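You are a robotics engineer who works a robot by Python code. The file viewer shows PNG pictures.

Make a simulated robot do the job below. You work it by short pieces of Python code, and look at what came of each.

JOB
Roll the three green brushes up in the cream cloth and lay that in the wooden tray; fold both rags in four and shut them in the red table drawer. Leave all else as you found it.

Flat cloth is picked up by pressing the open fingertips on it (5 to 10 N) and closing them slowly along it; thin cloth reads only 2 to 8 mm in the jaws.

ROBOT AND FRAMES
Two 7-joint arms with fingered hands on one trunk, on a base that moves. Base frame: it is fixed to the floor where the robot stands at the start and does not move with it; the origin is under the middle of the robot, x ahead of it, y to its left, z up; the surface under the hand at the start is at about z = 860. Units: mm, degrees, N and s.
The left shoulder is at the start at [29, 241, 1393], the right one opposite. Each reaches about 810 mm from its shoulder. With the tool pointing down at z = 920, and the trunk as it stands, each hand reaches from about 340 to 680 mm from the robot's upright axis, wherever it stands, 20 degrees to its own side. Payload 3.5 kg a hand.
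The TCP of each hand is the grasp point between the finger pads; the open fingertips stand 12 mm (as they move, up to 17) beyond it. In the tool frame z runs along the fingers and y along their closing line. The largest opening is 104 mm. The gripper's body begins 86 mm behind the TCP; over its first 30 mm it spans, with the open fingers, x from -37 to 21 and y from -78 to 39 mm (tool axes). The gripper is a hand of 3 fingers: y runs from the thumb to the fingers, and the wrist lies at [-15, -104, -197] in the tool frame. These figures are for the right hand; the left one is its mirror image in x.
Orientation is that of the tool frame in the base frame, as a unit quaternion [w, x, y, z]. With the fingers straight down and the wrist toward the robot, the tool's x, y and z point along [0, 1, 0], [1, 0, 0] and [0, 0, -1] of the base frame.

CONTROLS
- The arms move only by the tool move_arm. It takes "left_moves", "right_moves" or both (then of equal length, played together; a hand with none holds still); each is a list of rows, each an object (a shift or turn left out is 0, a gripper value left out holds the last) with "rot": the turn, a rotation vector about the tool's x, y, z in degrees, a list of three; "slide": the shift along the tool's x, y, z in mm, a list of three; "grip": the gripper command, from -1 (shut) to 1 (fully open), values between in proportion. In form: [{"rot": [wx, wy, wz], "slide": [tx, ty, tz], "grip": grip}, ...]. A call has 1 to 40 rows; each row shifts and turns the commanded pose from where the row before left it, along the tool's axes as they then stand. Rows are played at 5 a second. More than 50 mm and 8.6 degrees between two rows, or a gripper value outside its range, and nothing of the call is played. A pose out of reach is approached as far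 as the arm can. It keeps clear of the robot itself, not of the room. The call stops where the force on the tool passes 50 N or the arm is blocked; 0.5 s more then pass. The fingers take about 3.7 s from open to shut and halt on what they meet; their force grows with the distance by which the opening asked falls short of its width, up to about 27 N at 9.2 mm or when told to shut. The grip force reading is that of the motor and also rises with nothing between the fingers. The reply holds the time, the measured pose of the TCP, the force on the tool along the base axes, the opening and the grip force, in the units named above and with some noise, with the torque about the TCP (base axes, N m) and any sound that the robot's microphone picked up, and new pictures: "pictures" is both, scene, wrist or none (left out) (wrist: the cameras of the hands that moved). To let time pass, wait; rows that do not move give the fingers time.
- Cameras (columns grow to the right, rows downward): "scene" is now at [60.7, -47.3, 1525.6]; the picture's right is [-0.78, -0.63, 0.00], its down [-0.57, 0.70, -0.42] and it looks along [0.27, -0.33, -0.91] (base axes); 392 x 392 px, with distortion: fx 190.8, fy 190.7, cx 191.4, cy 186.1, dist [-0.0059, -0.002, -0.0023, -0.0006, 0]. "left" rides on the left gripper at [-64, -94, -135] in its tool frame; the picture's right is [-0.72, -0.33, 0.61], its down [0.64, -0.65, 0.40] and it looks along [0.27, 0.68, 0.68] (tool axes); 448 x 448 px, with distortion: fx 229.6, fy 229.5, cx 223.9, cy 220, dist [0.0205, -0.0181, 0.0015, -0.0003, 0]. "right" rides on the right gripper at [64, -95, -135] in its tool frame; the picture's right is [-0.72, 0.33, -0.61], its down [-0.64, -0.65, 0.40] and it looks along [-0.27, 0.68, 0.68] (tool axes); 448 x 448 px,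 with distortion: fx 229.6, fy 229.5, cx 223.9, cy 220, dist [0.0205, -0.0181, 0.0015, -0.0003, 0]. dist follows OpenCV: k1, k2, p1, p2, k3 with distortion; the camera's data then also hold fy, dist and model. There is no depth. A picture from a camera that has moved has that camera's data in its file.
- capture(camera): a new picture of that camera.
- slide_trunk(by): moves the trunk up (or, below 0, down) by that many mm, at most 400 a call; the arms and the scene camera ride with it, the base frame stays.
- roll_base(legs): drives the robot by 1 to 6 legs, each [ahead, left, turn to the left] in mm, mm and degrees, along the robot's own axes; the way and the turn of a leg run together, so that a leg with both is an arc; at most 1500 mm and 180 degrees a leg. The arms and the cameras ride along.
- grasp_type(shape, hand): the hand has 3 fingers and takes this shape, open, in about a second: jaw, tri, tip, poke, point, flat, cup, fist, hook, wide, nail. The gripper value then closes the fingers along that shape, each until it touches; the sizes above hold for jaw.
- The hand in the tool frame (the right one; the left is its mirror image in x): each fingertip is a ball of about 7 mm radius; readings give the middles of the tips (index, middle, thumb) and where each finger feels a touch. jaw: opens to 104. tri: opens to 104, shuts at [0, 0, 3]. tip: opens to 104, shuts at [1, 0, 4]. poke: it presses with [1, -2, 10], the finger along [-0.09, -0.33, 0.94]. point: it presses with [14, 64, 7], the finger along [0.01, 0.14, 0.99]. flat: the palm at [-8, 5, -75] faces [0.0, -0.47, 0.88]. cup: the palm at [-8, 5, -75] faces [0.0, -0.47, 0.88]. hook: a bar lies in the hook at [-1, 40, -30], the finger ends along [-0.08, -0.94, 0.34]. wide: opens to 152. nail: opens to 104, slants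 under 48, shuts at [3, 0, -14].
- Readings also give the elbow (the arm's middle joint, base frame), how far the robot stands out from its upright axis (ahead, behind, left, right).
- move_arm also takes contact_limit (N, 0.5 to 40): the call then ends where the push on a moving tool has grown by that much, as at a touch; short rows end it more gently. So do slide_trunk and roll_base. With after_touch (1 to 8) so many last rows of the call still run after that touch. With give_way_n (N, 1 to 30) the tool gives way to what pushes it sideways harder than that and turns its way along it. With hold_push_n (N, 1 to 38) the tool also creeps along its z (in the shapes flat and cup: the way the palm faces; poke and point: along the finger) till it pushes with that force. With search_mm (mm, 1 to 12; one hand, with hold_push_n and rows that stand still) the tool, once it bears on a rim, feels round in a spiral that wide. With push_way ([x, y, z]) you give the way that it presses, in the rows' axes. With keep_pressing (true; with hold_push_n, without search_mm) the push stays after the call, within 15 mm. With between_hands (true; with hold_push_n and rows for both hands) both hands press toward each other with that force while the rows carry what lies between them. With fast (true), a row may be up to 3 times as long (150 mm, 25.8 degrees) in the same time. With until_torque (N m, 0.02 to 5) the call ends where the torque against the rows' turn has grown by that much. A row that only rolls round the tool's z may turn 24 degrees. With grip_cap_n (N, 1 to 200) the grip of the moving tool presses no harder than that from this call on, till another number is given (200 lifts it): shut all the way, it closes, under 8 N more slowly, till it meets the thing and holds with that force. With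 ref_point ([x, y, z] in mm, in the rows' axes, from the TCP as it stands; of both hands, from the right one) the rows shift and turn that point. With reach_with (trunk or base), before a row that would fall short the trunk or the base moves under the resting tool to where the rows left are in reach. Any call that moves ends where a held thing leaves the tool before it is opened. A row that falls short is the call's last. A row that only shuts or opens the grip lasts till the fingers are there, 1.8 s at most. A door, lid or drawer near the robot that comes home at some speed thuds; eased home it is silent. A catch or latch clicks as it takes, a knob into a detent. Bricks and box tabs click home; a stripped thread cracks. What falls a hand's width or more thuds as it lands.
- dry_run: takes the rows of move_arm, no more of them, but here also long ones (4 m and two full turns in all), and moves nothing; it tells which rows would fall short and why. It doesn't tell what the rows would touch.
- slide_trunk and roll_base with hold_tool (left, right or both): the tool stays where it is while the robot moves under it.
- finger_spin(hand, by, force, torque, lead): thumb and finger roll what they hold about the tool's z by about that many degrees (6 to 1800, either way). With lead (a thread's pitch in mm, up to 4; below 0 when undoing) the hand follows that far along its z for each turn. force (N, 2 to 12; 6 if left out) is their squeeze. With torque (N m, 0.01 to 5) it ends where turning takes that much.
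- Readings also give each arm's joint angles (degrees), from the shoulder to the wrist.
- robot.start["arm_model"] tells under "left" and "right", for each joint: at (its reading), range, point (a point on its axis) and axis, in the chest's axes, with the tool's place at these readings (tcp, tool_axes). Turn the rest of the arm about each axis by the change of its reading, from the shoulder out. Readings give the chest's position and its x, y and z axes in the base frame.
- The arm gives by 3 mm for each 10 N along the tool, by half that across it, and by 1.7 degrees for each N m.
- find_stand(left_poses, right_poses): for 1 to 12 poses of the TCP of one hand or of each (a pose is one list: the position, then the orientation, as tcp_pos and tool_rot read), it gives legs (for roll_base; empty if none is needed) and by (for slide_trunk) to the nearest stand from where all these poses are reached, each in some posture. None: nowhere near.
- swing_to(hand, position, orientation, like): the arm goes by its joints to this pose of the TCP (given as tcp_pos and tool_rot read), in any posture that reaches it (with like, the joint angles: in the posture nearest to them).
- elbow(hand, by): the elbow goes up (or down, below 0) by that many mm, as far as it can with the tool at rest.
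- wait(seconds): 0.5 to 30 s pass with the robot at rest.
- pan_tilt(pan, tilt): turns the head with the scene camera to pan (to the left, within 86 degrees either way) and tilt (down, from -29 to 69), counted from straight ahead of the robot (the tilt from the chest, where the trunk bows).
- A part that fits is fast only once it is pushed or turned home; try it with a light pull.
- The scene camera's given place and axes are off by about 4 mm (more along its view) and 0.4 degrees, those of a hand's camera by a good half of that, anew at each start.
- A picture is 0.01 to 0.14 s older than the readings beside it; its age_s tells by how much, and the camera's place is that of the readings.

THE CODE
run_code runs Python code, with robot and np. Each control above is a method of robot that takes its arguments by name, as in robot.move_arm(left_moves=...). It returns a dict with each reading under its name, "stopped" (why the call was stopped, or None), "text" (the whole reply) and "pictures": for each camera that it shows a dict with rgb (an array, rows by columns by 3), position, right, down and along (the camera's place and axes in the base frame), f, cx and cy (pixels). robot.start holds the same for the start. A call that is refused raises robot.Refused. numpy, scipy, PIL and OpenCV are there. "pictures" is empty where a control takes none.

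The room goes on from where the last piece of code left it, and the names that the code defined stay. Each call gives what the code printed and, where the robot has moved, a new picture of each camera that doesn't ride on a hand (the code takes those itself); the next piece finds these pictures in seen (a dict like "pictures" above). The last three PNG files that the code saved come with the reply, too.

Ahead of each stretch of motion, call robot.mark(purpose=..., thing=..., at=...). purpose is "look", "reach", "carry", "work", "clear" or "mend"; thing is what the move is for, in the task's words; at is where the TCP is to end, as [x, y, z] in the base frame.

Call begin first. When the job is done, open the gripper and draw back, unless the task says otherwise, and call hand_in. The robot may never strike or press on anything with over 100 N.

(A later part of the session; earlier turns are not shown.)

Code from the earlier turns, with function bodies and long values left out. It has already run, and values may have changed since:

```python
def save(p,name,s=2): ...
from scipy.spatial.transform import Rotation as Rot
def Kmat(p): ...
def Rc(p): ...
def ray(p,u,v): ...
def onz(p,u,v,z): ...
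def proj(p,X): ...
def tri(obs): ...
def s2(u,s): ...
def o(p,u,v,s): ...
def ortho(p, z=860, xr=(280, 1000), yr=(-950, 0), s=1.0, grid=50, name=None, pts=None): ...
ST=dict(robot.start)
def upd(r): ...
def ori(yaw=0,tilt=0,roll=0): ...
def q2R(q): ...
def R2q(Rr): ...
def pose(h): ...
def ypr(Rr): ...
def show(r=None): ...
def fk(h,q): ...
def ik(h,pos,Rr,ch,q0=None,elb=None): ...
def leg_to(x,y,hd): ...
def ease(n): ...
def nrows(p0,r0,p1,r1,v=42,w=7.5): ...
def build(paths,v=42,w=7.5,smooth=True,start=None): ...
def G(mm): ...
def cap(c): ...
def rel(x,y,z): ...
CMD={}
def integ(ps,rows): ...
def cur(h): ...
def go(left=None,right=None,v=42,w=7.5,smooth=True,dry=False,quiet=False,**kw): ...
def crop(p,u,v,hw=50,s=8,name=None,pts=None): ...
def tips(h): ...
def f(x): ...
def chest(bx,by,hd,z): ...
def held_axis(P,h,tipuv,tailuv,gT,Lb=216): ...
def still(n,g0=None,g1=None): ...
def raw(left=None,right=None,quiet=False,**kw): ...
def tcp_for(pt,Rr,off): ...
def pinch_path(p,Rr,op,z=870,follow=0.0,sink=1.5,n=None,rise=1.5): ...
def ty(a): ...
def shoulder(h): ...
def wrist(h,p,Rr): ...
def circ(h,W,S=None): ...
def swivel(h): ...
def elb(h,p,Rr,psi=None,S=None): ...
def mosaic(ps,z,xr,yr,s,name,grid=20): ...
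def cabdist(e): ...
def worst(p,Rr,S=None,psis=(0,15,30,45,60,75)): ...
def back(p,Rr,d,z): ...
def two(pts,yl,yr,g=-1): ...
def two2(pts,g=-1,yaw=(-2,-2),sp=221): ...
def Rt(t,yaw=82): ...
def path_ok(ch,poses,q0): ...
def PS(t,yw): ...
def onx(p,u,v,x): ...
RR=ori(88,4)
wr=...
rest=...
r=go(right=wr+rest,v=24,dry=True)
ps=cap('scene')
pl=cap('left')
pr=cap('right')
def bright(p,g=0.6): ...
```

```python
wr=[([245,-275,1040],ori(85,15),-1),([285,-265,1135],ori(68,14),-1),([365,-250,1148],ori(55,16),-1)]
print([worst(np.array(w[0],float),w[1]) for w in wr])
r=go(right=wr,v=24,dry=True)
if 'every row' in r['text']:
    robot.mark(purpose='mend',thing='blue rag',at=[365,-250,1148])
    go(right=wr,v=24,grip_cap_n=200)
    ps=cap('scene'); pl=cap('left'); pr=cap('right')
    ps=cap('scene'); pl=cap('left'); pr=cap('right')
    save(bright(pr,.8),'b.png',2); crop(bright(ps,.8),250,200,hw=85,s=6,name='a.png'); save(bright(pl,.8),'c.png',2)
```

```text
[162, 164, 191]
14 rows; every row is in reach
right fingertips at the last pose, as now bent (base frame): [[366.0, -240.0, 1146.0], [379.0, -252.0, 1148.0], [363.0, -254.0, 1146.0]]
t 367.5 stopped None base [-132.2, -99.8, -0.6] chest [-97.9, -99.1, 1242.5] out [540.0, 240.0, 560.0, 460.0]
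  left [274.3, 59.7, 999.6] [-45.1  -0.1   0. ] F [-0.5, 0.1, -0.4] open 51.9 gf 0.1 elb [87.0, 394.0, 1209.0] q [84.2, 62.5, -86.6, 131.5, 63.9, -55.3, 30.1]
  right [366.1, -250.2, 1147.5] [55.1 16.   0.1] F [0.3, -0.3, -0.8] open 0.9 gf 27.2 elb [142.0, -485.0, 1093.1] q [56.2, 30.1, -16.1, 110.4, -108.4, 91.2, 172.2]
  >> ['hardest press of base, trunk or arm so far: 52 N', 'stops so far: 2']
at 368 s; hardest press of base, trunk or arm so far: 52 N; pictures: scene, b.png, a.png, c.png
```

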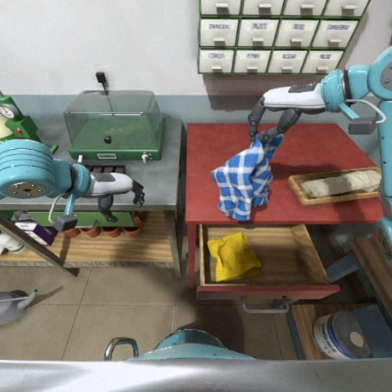

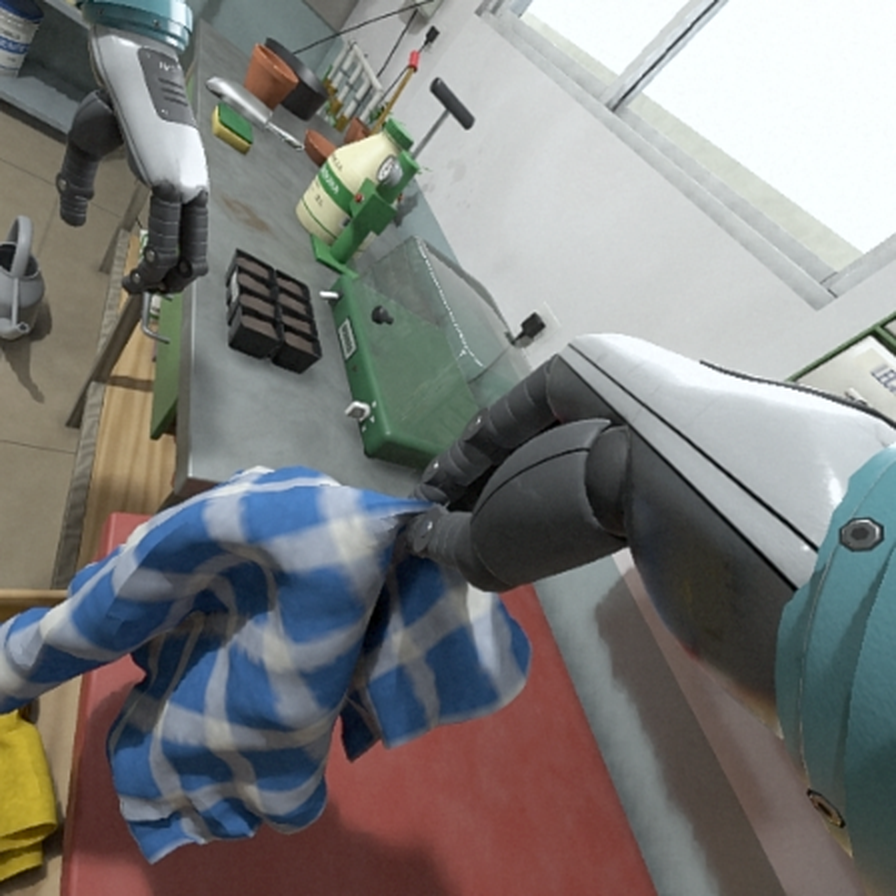

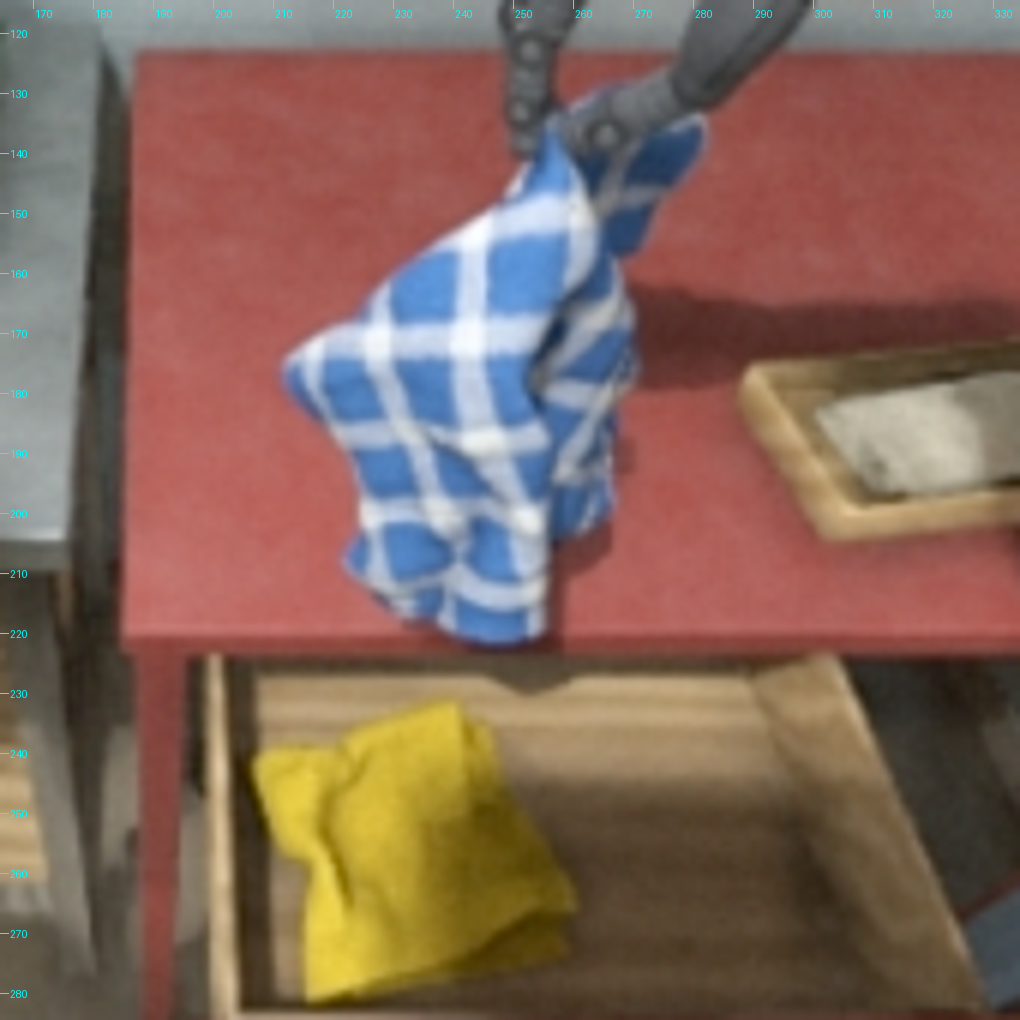

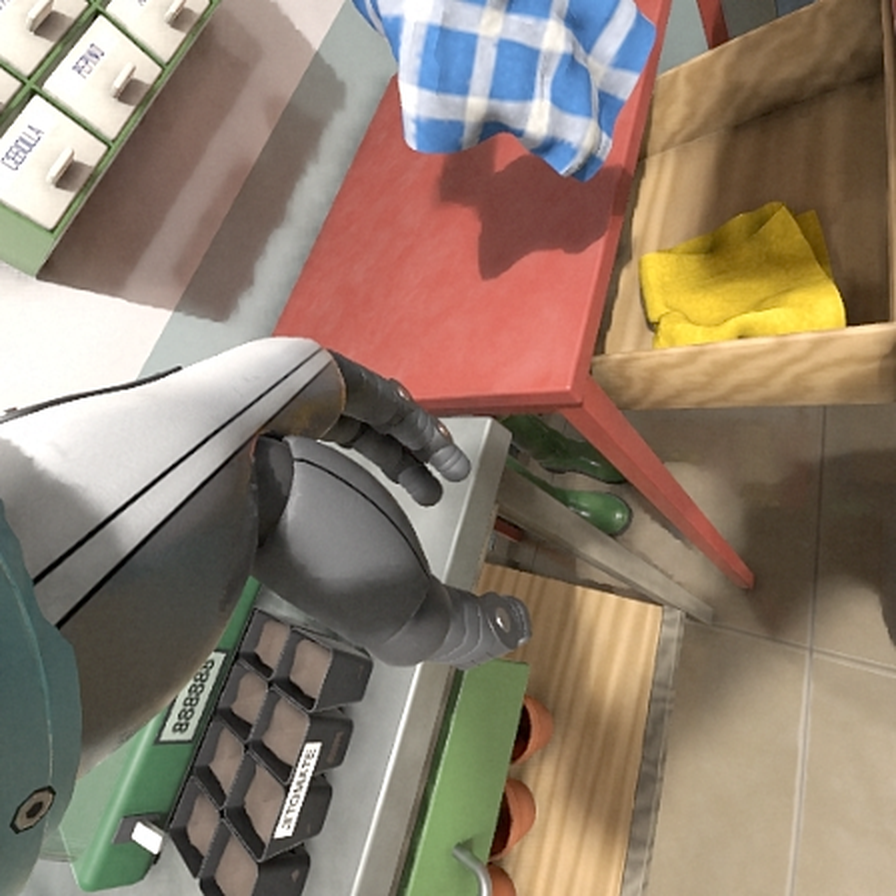

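```python
wr=[([388,-235,1122],ori(57,16),-1),([452,-280,1035],ori(60,18),-1)]
r=go(right=wr,v=20,dry=True)
if 'every row' in r['text']:
    robot.mark(purpose='mend',thing='blue rag',at=[565,-360,890])
    go(right=wr,v=20,quiet=True)
    r=upd(robot.roll_base(legs=[leg_to(-80,-112,0)])); CMD.clear(); show(r)
    p0,_=pose('right')
    wr=[([540,-330,960],ori(58,18),-1),([568,-362,890],ori(56,16),-1)]
    r=go(right=wr,v=20,dry=True)
    if 'every row' in r['text']: go(right=wr,v=20)
    ps=cap('scene'); pl=cap('left'); pr=cap('right')
    ortho(ps,z=866,xr=(280,680),yr=(-500,-60),s=2.3,grid=20,name='a.png'); save(pr,'b.png',2); ortho(pl,z=866,xr=(280,680),yr=(-500,-60),s=2.3,grid=20,name='c.png')
```

```text
10 rows; every row is in reach
right fingertips at the last pose, as now bent (base frame): [[451.0, -271.0, 1034.0], [464.0, -280.0, 1035.0], [450.0, -283.0, 1034.0]]
  >> ['hardest press of base, trunk or arm so far: 52 N', 'stops so far: 2']
t 374.5 stopped None base [-82.0, -111.7, 0.2] chest [-45.9, -110.5, 1242.5] out [620.0, 240.0, 560.0, 440.0]
  left [324.6, 52.5, 999.7] [-44.5  -0.1   0. ] F [-0.3, 0.1, -0.3] open 51.9 gf 0.0 elb [134.0, 385.0, 1209.0] q [84.1, 62.5, -86.6, 131.5, 64.0, -55.3, 30.0]
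  right [504.7, -285.7, 1035.9] [60.7 18.  -0.2] F [0.8, 0.0, -0.8] open 0.9 gf 26.4 elb [191.0, -480.0, 1071.0] q [51.7, 27.1, -18.0, 82.7, -105.8, 78.2, 140.5]
11 rows; every row is in reach
right fingertips at the last pose, as now bent (base frame): [[569.0, -353.0, 888.0], [580.0, -362.0, 888.0], [567.0, -364.0, 888.0]]
t 377.3 stopped None base [-81.7, -111.8, 0.2] chest [-45.1, -110.6, 1242.5] out [690.0, 240.0, 560.0, 450.0]
  left [325.3, 52.3, 999.5] [-44.5  -0.1   0. ] F [-0.3, -0.1, -0.3] open 51.9 gf 0.2 elb [134.0, 385.0, 1209.0] q [84.2, 62.5, -86.6, 131.5, 64.0, -55.3, 30.1]
  right [568.5, -361.9, 889.2] [56.1 16.3  0.3] F [0.7, 0.1, -0.1] open 0.9 gf 27.0 elb [224.0, -448.0, 1097.0] q [60.2, 20.7, -17.9, 32.3, -101.6, 67.0, 102.5]
  >> ['hardest press of base, trunk or arm so far: 52 N', 'stops so far: 2']
at 377 s; hardest press of base, trunk or arm so far: 52 N; pictures: scene, a.png, b.png, c.png
```

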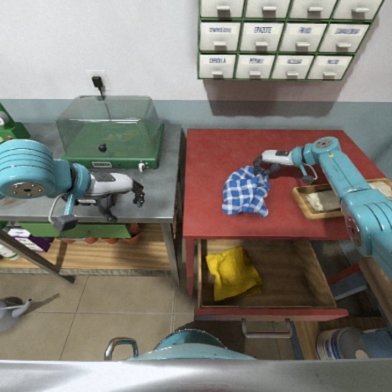

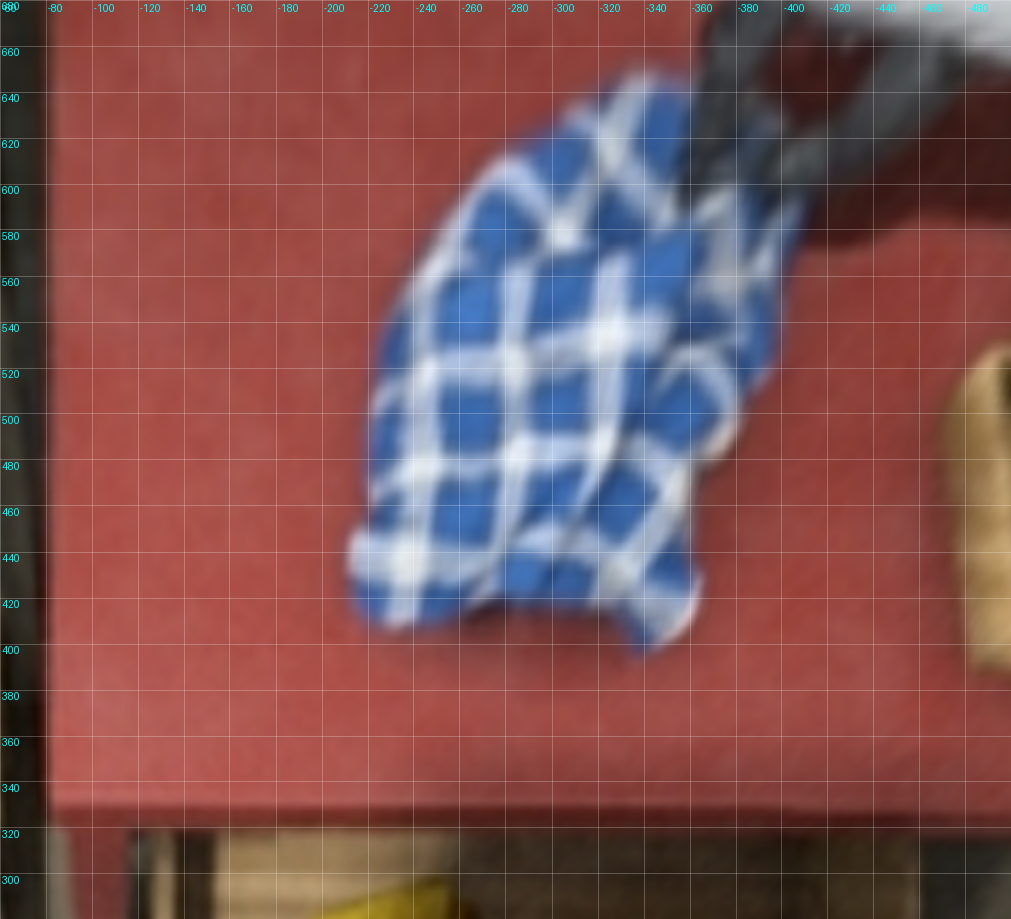

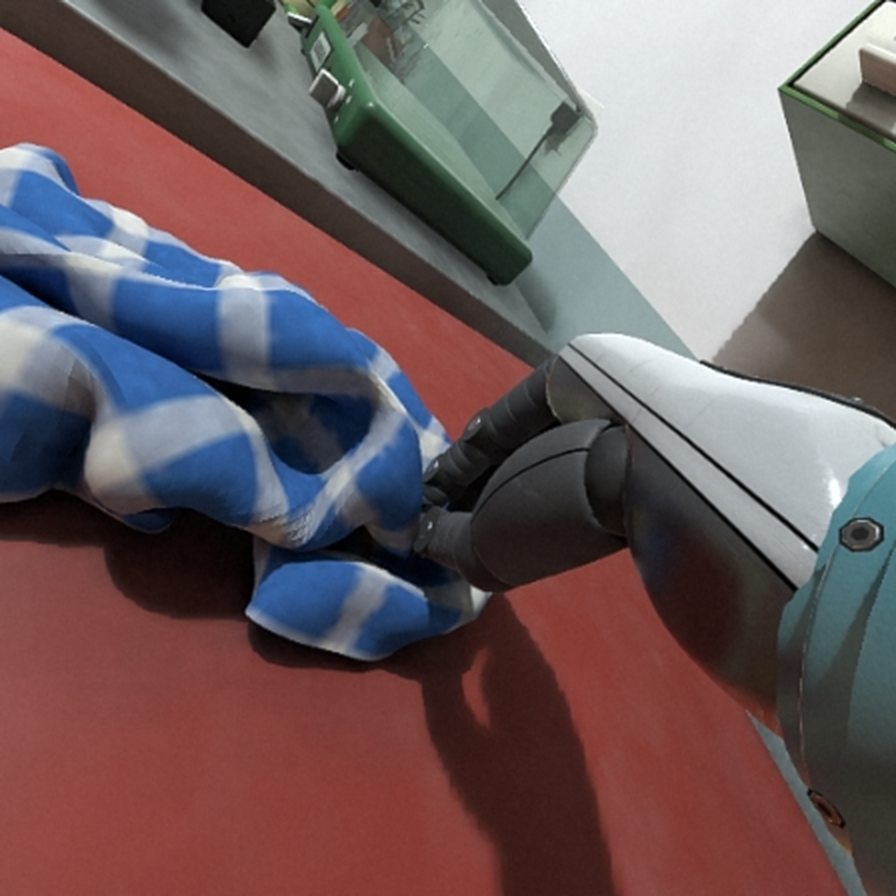

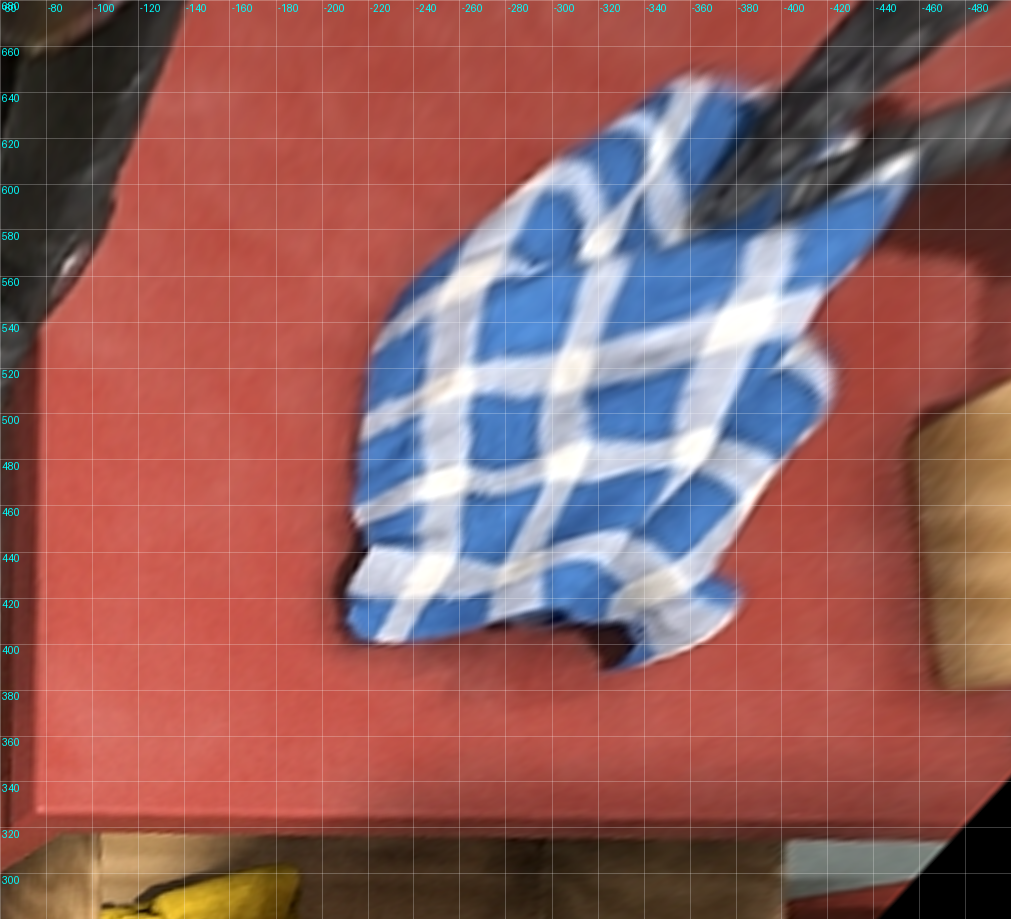

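```python
RL=ori(-10,1)
wl=[([375,-90,975],ori(-28,1),G(56)),([412,-236,905],RL,G(56))]
r=go(left=wl,dry=True)
if 'every row' in r['text']:
    robot.mark(purpose='mend',thing='blue rag, near-left corner',at=[412,-236,872])
    go(left=wl)
    ps=cap('scene'); pl=cap('left')
    print(tips('left').round())
    ortho(pl,z=866,xr=(350,560),yr=(-420,-170),s=4,grid=20,name='a.png',pts=tips('left')); save(pl,'b.png',2)
```

```text
10 rows; every row is in reach
left fingertips at the last pose, as now bent (base frame): [[444.0, -248.0, 902.0], [447.0, -231.0, 902.0], [379.0, -229.0, 902.0]]
t 379.7 stopped None base [-81.7, -111.8, 0.2] chest [-45.0, -110.5, 1242.2] out [690.0, 240.0, 300.0, 450.0]
  left [411.3, -236.1, 904.8] [-9.9  0.9  0.3] F [-0.5, 0.4, 0.0] open 54.7 gf 0.1 elb [248.0, 68.0, 1127.0] q [73.4, -6.6, -90.4, 75.9, 30.9, -77.4, 78.3]
  right [568.7, -362.0, 889.3] [56.1 16.2  0.2] F [0.4, 0.5, -0.4] open 0.9 gf 27.2 elb [224.0, -449.0, 1096.0] q [60.1, 20.8, -18.0, 32.7, -101.7, 67.0, 102.8]
  >> ['hardest press of base, trunk or arm so far: 52 N', 'stops so far: 2']
[[ 443. -248.  902.]
 [ 448. -231.  901.]
 [ 376. -230.  902.]]
at 380 s; hardest press of base, trunk or arm so far: 52 N; pictures: scene, a.png, b.png
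```

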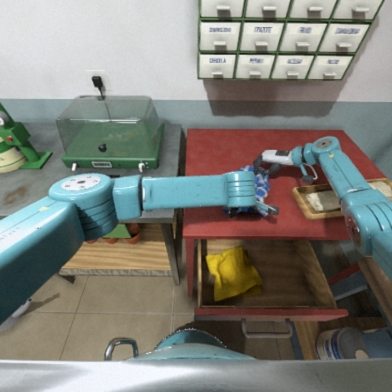

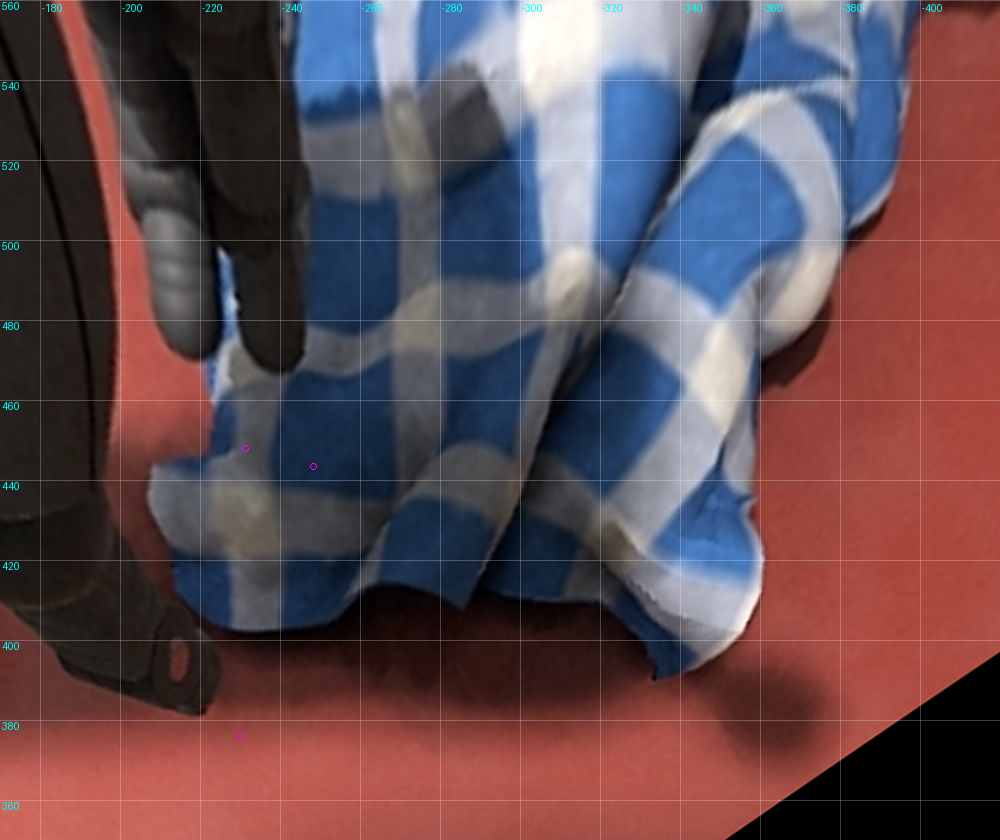

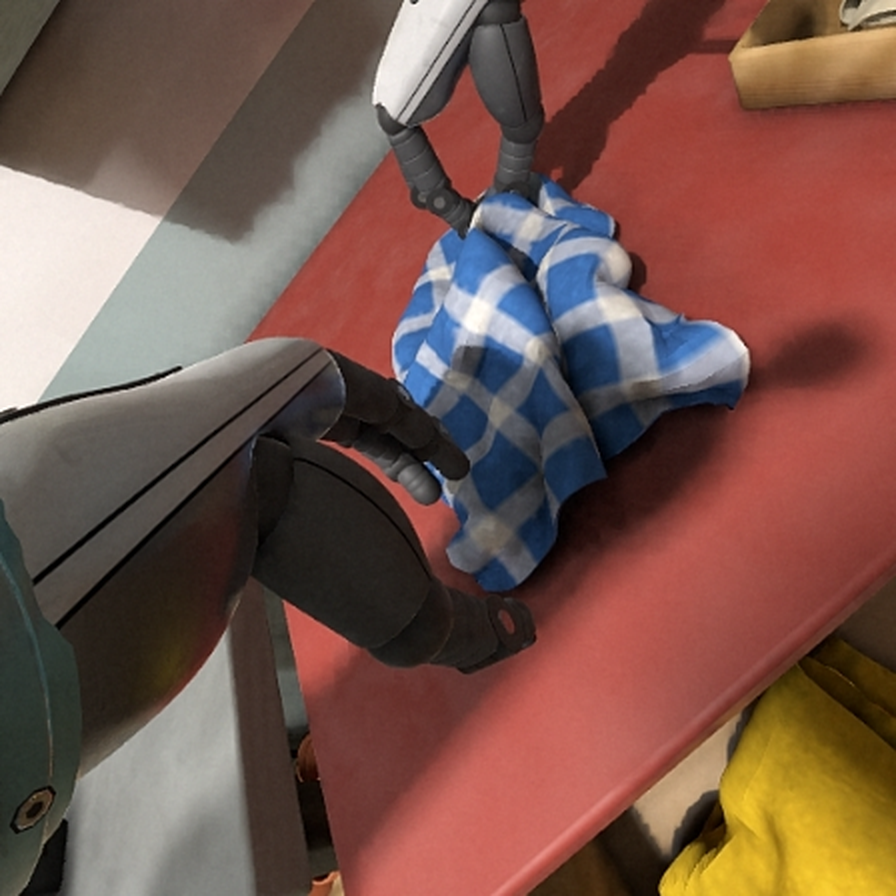

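```python
wl=pinch_path((409,-232),RL,56,z=868.8,follow=20,sink=1.0,n=11,rise=2)
wl=[(np.array([410,-233,888.]),RL,G(56),1)]+wl
r=go(left=wl,smooth=False,dry=True)
if 'every row' in r['text']:
    robot.mark(purpose='mend',thing='blue rag, near-left corner',at=[425,-125,905])
    go(left=wl,smooth=False,grip_cap_n=200)
    go(left=[([428,-215,895],ori(-8,1),-1),([432,-160,905],ori(-5,1),-1)],v=18)
    ps=cap('scene'); pl=cap('left')
    ortho(ps,z=866,xr=(300,680),yr=(-500,-60),s=2.3,grid=20,name='a.png'); save(pl,'b.png',2)
```

```text
19 rows; every row is in reach
left fingertips at the last pose, as now bent (base frame): [[462.0, -247.0, 867.0], [466.0, -231.0, 867.0], [394.0, -229.0, 867.0]]
t 383.9 stopped None base [-81.7, -111.8, 0.2] chest [-45.2, -110.5, 1242.7] out [690.0, 240.0, 300.0, 450.0]
  left [429.3, -235.7, 871.1] [-9.9  1.1 -0.3] F [-0.9, 0.5, 2.0] open 8.6 gf 27.6 elb [241.0, 61.0, 1116.0] q [70.9, -8.0, -92.4, 67.7, 29.3, -69.9, 77.2]
  right [568.7, -361.8, 889.5] [56.1 16.3  0.3] F [0.7, 0.2, -0.4] open 0.9 gf 26.8 elb [224.0, -448.0, 1097.0] q [60.2, 20.7, -18.0, 32.4, -101.7, 66.9, 102.5]
  >> ['hardest press of base, trunk or arm so far: 52 N', 'stops so far: 2']
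t 385.9 stopped stopped in row 7 (left hand): the held thing left the tool; the commanded pose is now the measured one base [-81.7, -111.8, 0.2] chest [-44.9, -110.6, 1241.5] out [690.0, 240.0, 310.0, 450.0]
  left [432.0, -159.8, 904.0] [-4.9  1.2 -0.2] F [-0.3, -0.1, -0.1] open 1.3 gf 0.1 elb [255.0, 135.0, 1127.0] q [73.9, 6.1, -90.0, 86.6, 30.7, -78.3, 81.1]
  right [568.6, -362.7, 889.7] [56.2 15.9  0. ] F [0.0, -0.4, -0.6] open 0.9 gf 26.8 elb [223.0, -450.0, 1095.0] q [59.9, 21.0, -18.2, 33.6, -102.0, 67.0, 103.4]
  >> ['hardest press of base, trunk or arm so far: 52 N', 'stops so far: 2', 'stopped in row 7 (left hand): the held thing left the tool; the commanded pose is now the measured one']
at 386 s; hardest press of base, trunk or arm so far: 52 N; pictures: scene, a.png, b.png
```

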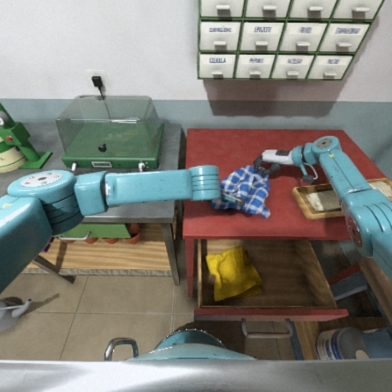

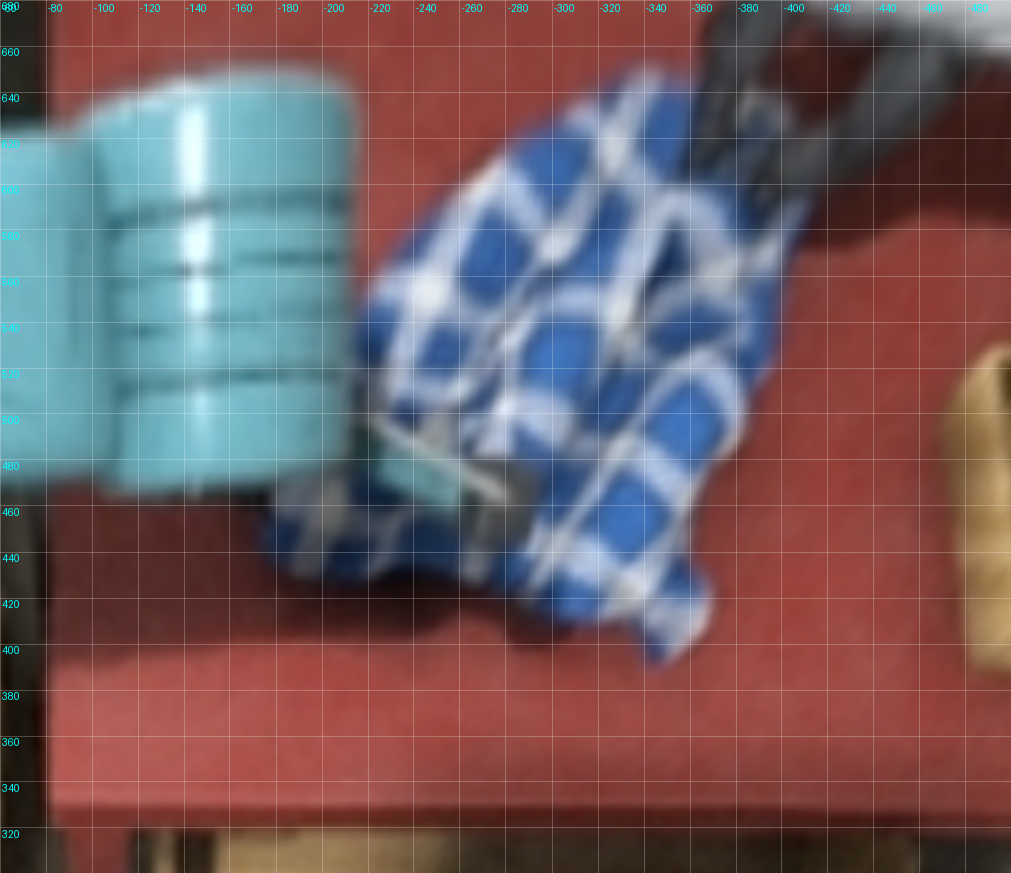

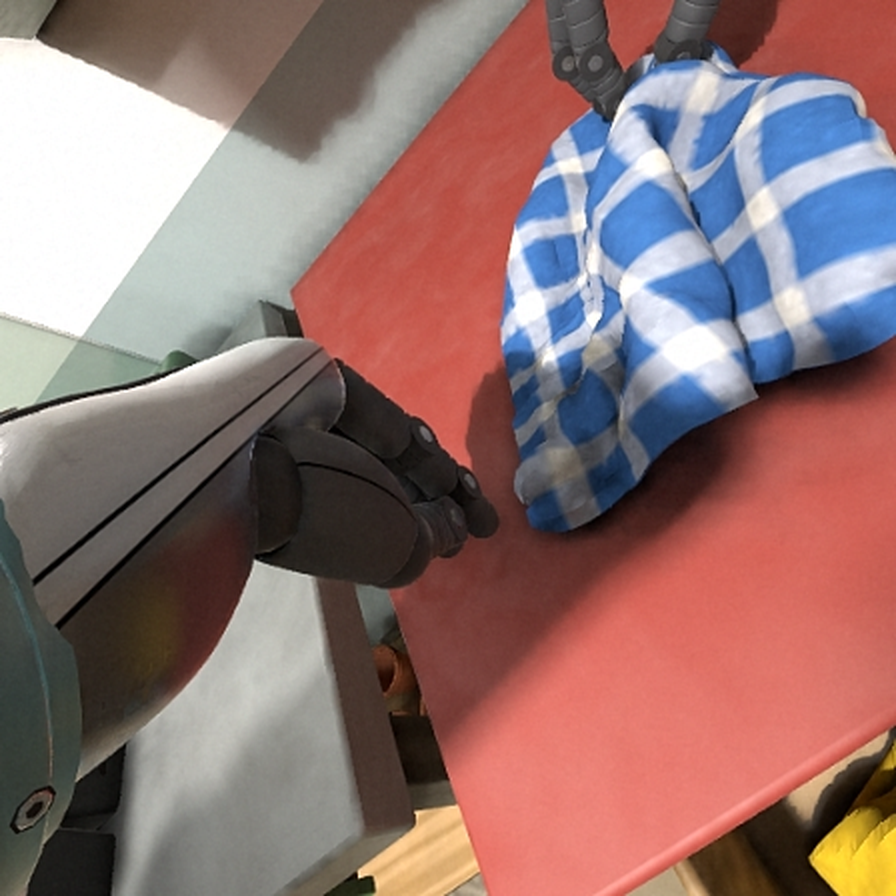

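```python
CMD.clear()
Rr=ori(56,14)
wr=[([568,-362,892],Rr,G(14),2),([568,-362,897],Rr,G(40),4),([555,-372,945],ori(56,14),G(48),2),([510,-390,1000],ori(56,18),G(56),3)]
wl=[([430,-158,907],ori(-5,1),G(14),2),([425,-160,910],ori(-6,1),G(40),4),([425,-175,912],ori(-8,1),G(54),2),([428,-192,910],ori(-10,1),G(56),3)]
r=go(left=wl,right=wr,smooth=False,dry=True)
if 'every row' in r['text']:
    robot.mark(purpose='mend',thing='blue rag',at=[510,-390,1000])
    go(left=wl,right=wr,smooth=False)
    ps=cap('scene'); pl=cap('left')
    print(tips('left').round())
    ortho(pl,z=866,xr=(350,600),yr=(-420,-130),s=3.5,grid=20,name='a.png',pts=tips('left')); save(pl,'b.png',2)
    c=np.array(ST['chest position']); Rch=np.array(ST['chest axes']).T; ch=(c,Rch); q0=np.array(ST['right_joint angles'])
    Pt=np.array([420,-420,1000.]); Rt_=ori(10,8)
    e,q1,el,wr_=ik('right',Pt,Rt_,ch,q0=[25,30,-20,110,15,-80,20]); print(e,q1,el)
    for t in np.linspace(0,1,9):
        p,Rm,pts=fk('right',q0+(q1-q0)*t); print('   ',(c+Rch@p).round(),ypr(Rot.from_matrix(Rch@Rm)),'elb',(c+Rch@pts[3]).round(),'wr',(c+Rch@pts[5]).round())
```

```text
11 rows; every row is in reach
left fingertips at the last pose, as now bent (base frame): [[430.0, -199.0, 907.0], [436.0, -182.0, 906.0], [437.0, -193.0, 913.0]]
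right fingertips at the last pose, as now bent (base frame): [[510.0, -380.0, 998.0], [522.0, -390.0, 999.0], [509.0, -392.0, 998.0]]
t 388.7 stopped None base [-81.7, -111.8, 0.2] chest [-44.7, -110.6, 1241.5] out [640.0, 240.0, 300.0, 490.0]
  left [428.0, -191.8, 910.5] [-10.1   1.   -0.1] F [-0.3, 0.4, 0.0] open 55.7 gf 0.0 elb [256.0, 111.9, 1129.0] q [74.4, 1.9, -89.4, 83.0, 31.9, -76.3, 76.7]
  right [509.6, -389.7, 999.6] [56.  17.6 -0.2] F [1.0, 0.3, -0.4] open 54.3 gf 0.0 elb [165.0, -522.0, 1076.0] q [48.2, 36.2, -14.3, 74.3, -98.2, 76.1, 129.3]
  >> ['hardest press of base, trunk or arm so far: 52 N', 'stops so far: 2']
[[ 462. -204.  908.]
 [ 464. -187.  907.]
 [ 392. -186.  907.]]
0.0 [ 24.  39.  -3. 120.  40. -84.  13.] [  76. -541. 1026.]
    [ 510. -390. 1000.] [56.  17.7 -0.1] elb [ 165. -523. 1076.] wr [ 433. -530. 1156.]
    [ 547. -352. 1084.] [ 64.4  41.9 -16.6] elb [ 155. -525. 1067.] wr [ 420. -521. 1158.]
    [ 565. -355. 1172.] [ 71.8  61.3 -35.7] elb [ 145. -527. 1059.] wr [ 405. -511. 1161.]
    [ 573. -393. 1231.] [ 70.   76.2 -47.7] elb [ 135. -529. 1052.] wr [ 390. -502. 1164.]
    [ 578. -445. 1243.] [ 5.8 81.8  3.4] elb [ 124. -531. 1045.] wr [ 373. -493. 1167.]
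    [ 576. -481. 1205.] [-24.   69.   23.4] elb [ 113. -533. 1039.] wr [ 355. -483. 1170.]
    [ 556. -484. 1135.] [-19.   50.6  14. ] elb [ 101. -535. 1034.] wr [ 336. -474. 1174.]
    [ 505. -455. 1059.] [-6.9 29.5  5.1] elb [  90. -537. 1029.] wr [ 316. -465. 1177.]
    [ 420. -415. 1000.] [10.5  7.9  0.6] elb [  78. -539. 1025.] wr [ 295. -456. 1181.]
at 389 s; hardest press of base, trunk or arm so far: 52 N; pictures: scene, a.png, b.png
```

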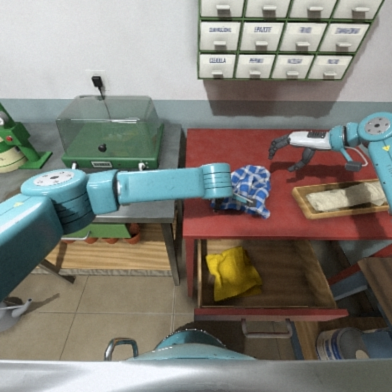

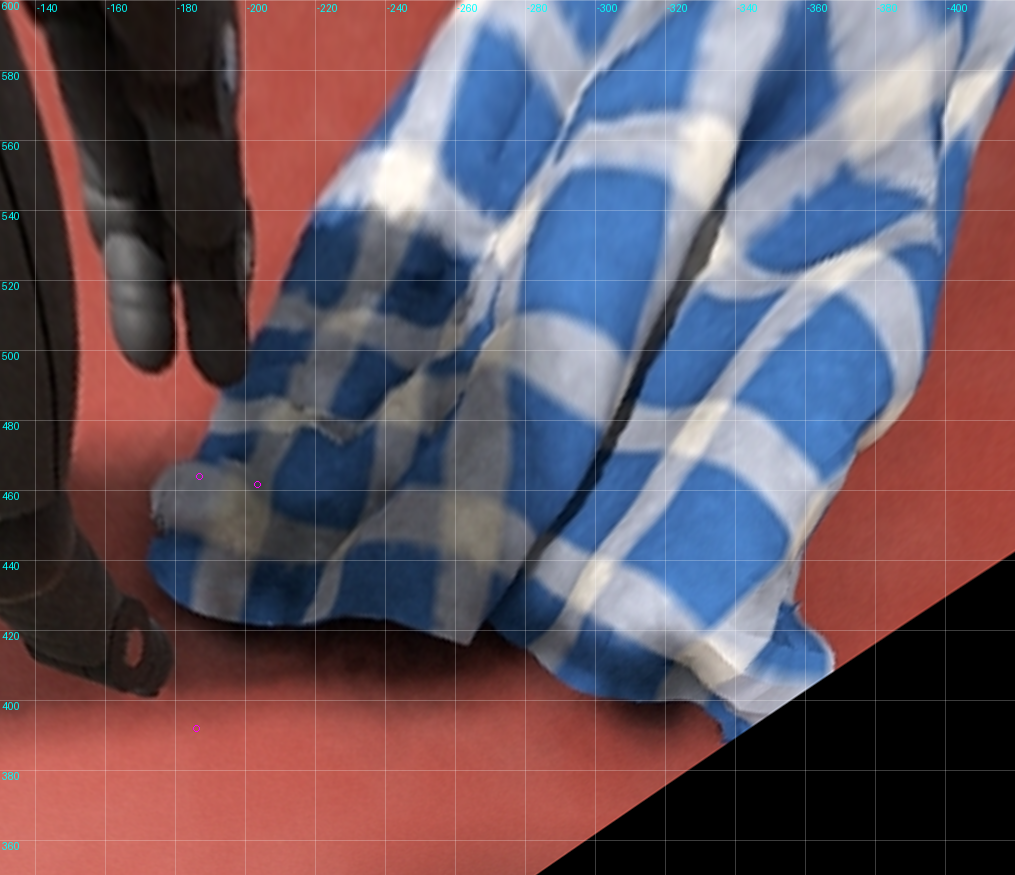

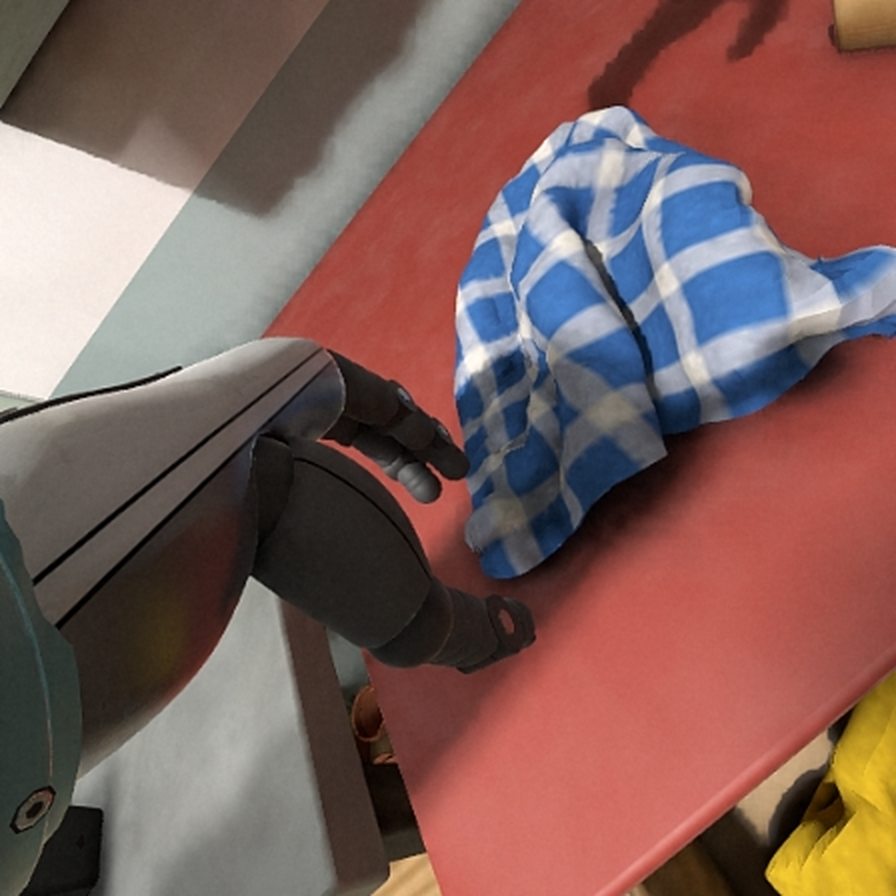

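```python
RL=ori(-16,1)
wl=pinch_path((433,-194),RL,56,z=868.8,follow=20,sink=1.0,n=11,rise=2)
wl=[(np.array([432,-194,890.]),RL,G(56),2)]+wl
r=go(left=wl,smooth=False,dry=True)
if 'every row' in r['text']:
    robot.mark(purpose='mend',thing='blue rag, near-left corner',at=[425,-100,905])
    go(left=wl,smooth=False)
    go(left=[([447,-180,895],ori(-10,1),-1),([425,-100,908],ori(-2,1),-1)],v=18)
    ps=cap('scene'); pl=cap('left')
    ortho(ps,z=866,xr=(300,680),yr=(-500,-60),s=2.3,grid=20,name='a.png'); save(pl,'b.png',2)
```

```text
20 rows; every row is in reach
left fingertips at the last pose, as now bent (base frame): [[484.0, -215.0, 866.0], [489.0, -199.0, 866.0], [417.0, -190.0, 866.0]]
t 393.2 stopped None base [-81.7, -111.8, 0.2] chest [-45.0, -110.7, 1241.1] out [640.0, 240.0, 290.0, 490.0]
  left [451.9, -200.8, 871.4] [-16.1   1.2  -0.1] F [-0.6, -0.4, 3.9] open 6.5 gf 26.2 elb [250.0, 100.0, 1118.0] q [72.2, -0.6, -91.5, 71.5, 32.3, -63.7, 68.8]
  right [509.4, -389.6, 999.8] [56.  17.7 -0.1] F [0.4, 0.2, 0.2] open 54.3 gf 0.1 elb [165.0, -522.0, 1075.0] q [48.3, 36.1, -14.4, 74.2, -98.2, 76.2, 129.3]
  >> ['hardest press of base, trunk or arm so far: 52 N', 'stops so far: 2']
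t 395.5 stopped None base [-81.7, -111.8, 0.2] chest [-44.8, -110.6, 1241.1] out [640.0, 240.0, 350.0, 490.0]
  left [424.3, -99.8, 907.9] [-1.9  0.8  0.2] F [-0.1, -0.5, 0.0] open 4.8 gf 27.2 elb [250.0, 189.0, 1128.0] q [73.9, 16.4, -89.7, 97.6, 30.8, -81.3, 83.3]
  right [509.7, -389.8, 1000.1] [56.  17.6 -0.2] F [1.0, -0.1, -0.5] open 54.3 gf 0.0 elb [165.0, -522.0, 1076.0] q [48.4, 36.2, -14.3, 74.2, -98.2, 76.2, 129.3]
  >> ['hardest press of base, trunk or arm so far: 52 N', 'stops so far: 2']
at 396 s; hardest press of base, trunk or arm so far: 52 N; pictures: scene, a.png, b.png
```

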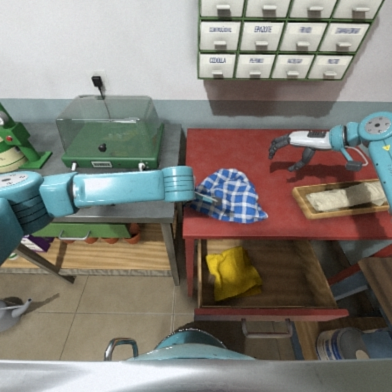

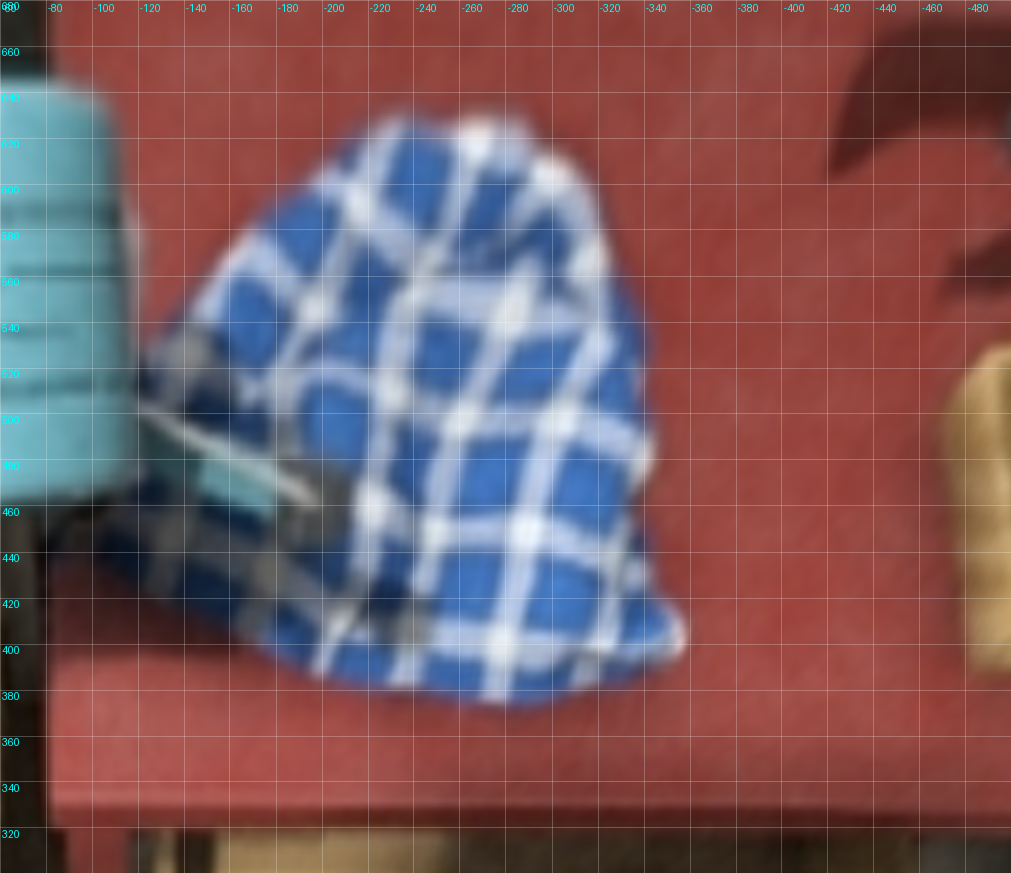

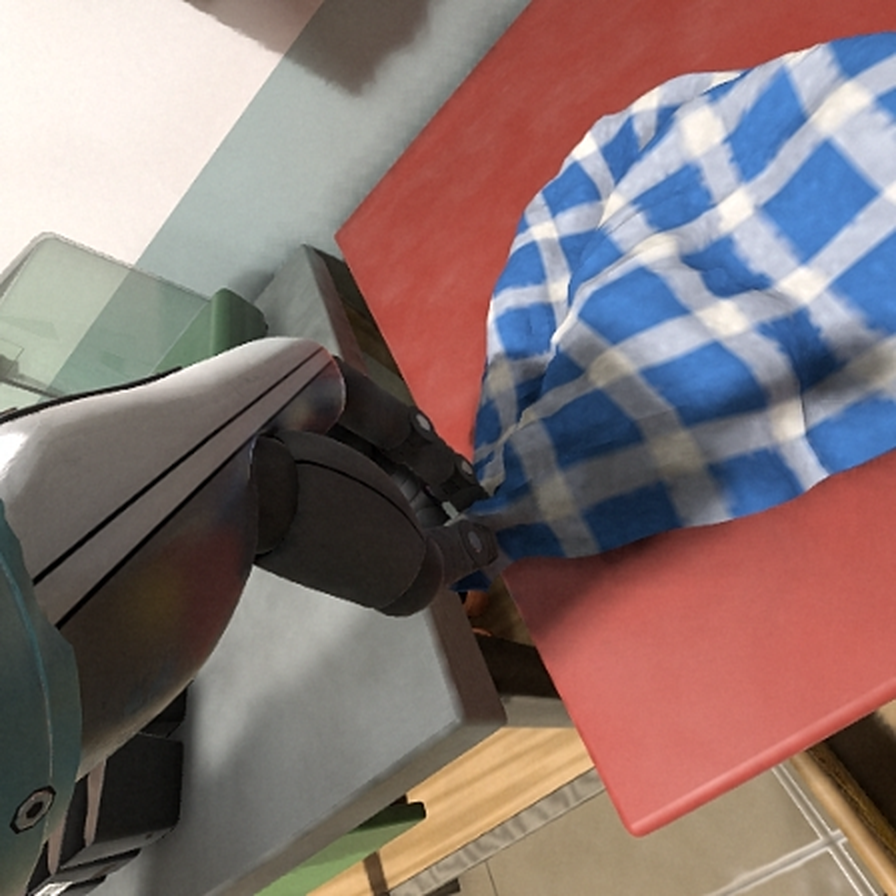

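```python
Pt=np.array([415,-365,985.]); Rt_=ori(6,6)
e,q1,el,wr_=ik('right',Pt,Rt_,ch,q0=[25,30,-20,110,15,-80,20]); print(e,q1,el)
robot.mark(purpose='mend',thing='blue rag, near-right corner',at=[float(v) for v in Pt])
try:
    r=upd(robot.swing_to(hand='right',position=[float(v) for v in Pt],orientation=[float(v) for v in np.roll(Rt_.as_quat(),1)],like=[float(v) for v in q1])); CMD.pop('right',None); show(r)
    print([l for l in r['text'].split('\n') if 'sound' in l or 'hardest' in l or 'stop' in l])
    pr=cap('right'); ortho(pr,z=866,xr=(340,560),yr=(-420,-200),s=4,grid=20,name='a.png'); save(pr,'b.png',2)
except robot.Refused as ex: print('refused',ex)
```

```text
0.0 [ 27.  32. -12. 123.  28. -90.  22.] [  95. -507. 1008.]
t 399.4 stopped None base [-81.7, -111.8, 0.2] chest [-44.9, -110.5, 1241.7] out [560.0, 240.0, 350.0, 480.0]
  left [424.5, -99.9, 907.7] [-1.9  0.8  0.2] F [-0.6, 0.1, 0.1] open 4.8 gf 27.4 elb [250.0, 189.0, 1129.0] q [73.9, 16.3, -89.7, 97.4, 30.8, -81.2, 83.3]
  right [414.4, -364.9, 984.6] [ 6.3  6.1 -0.3] F [0.3, 0.0, -0.5] open 54.5 gf 0.0 elb [93.9, -513.0, 1013.0] q [26.8, 34.0, -13.3, 123.4, 28.2, -89.3, 23.3]
['hardest press of base, trunk or arm so far: 52 N', 'stops so far: 2']
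at 399 s; hardest press of base, trunk or arm so far: 52 N; pictures: scene, a.png, b.png
```

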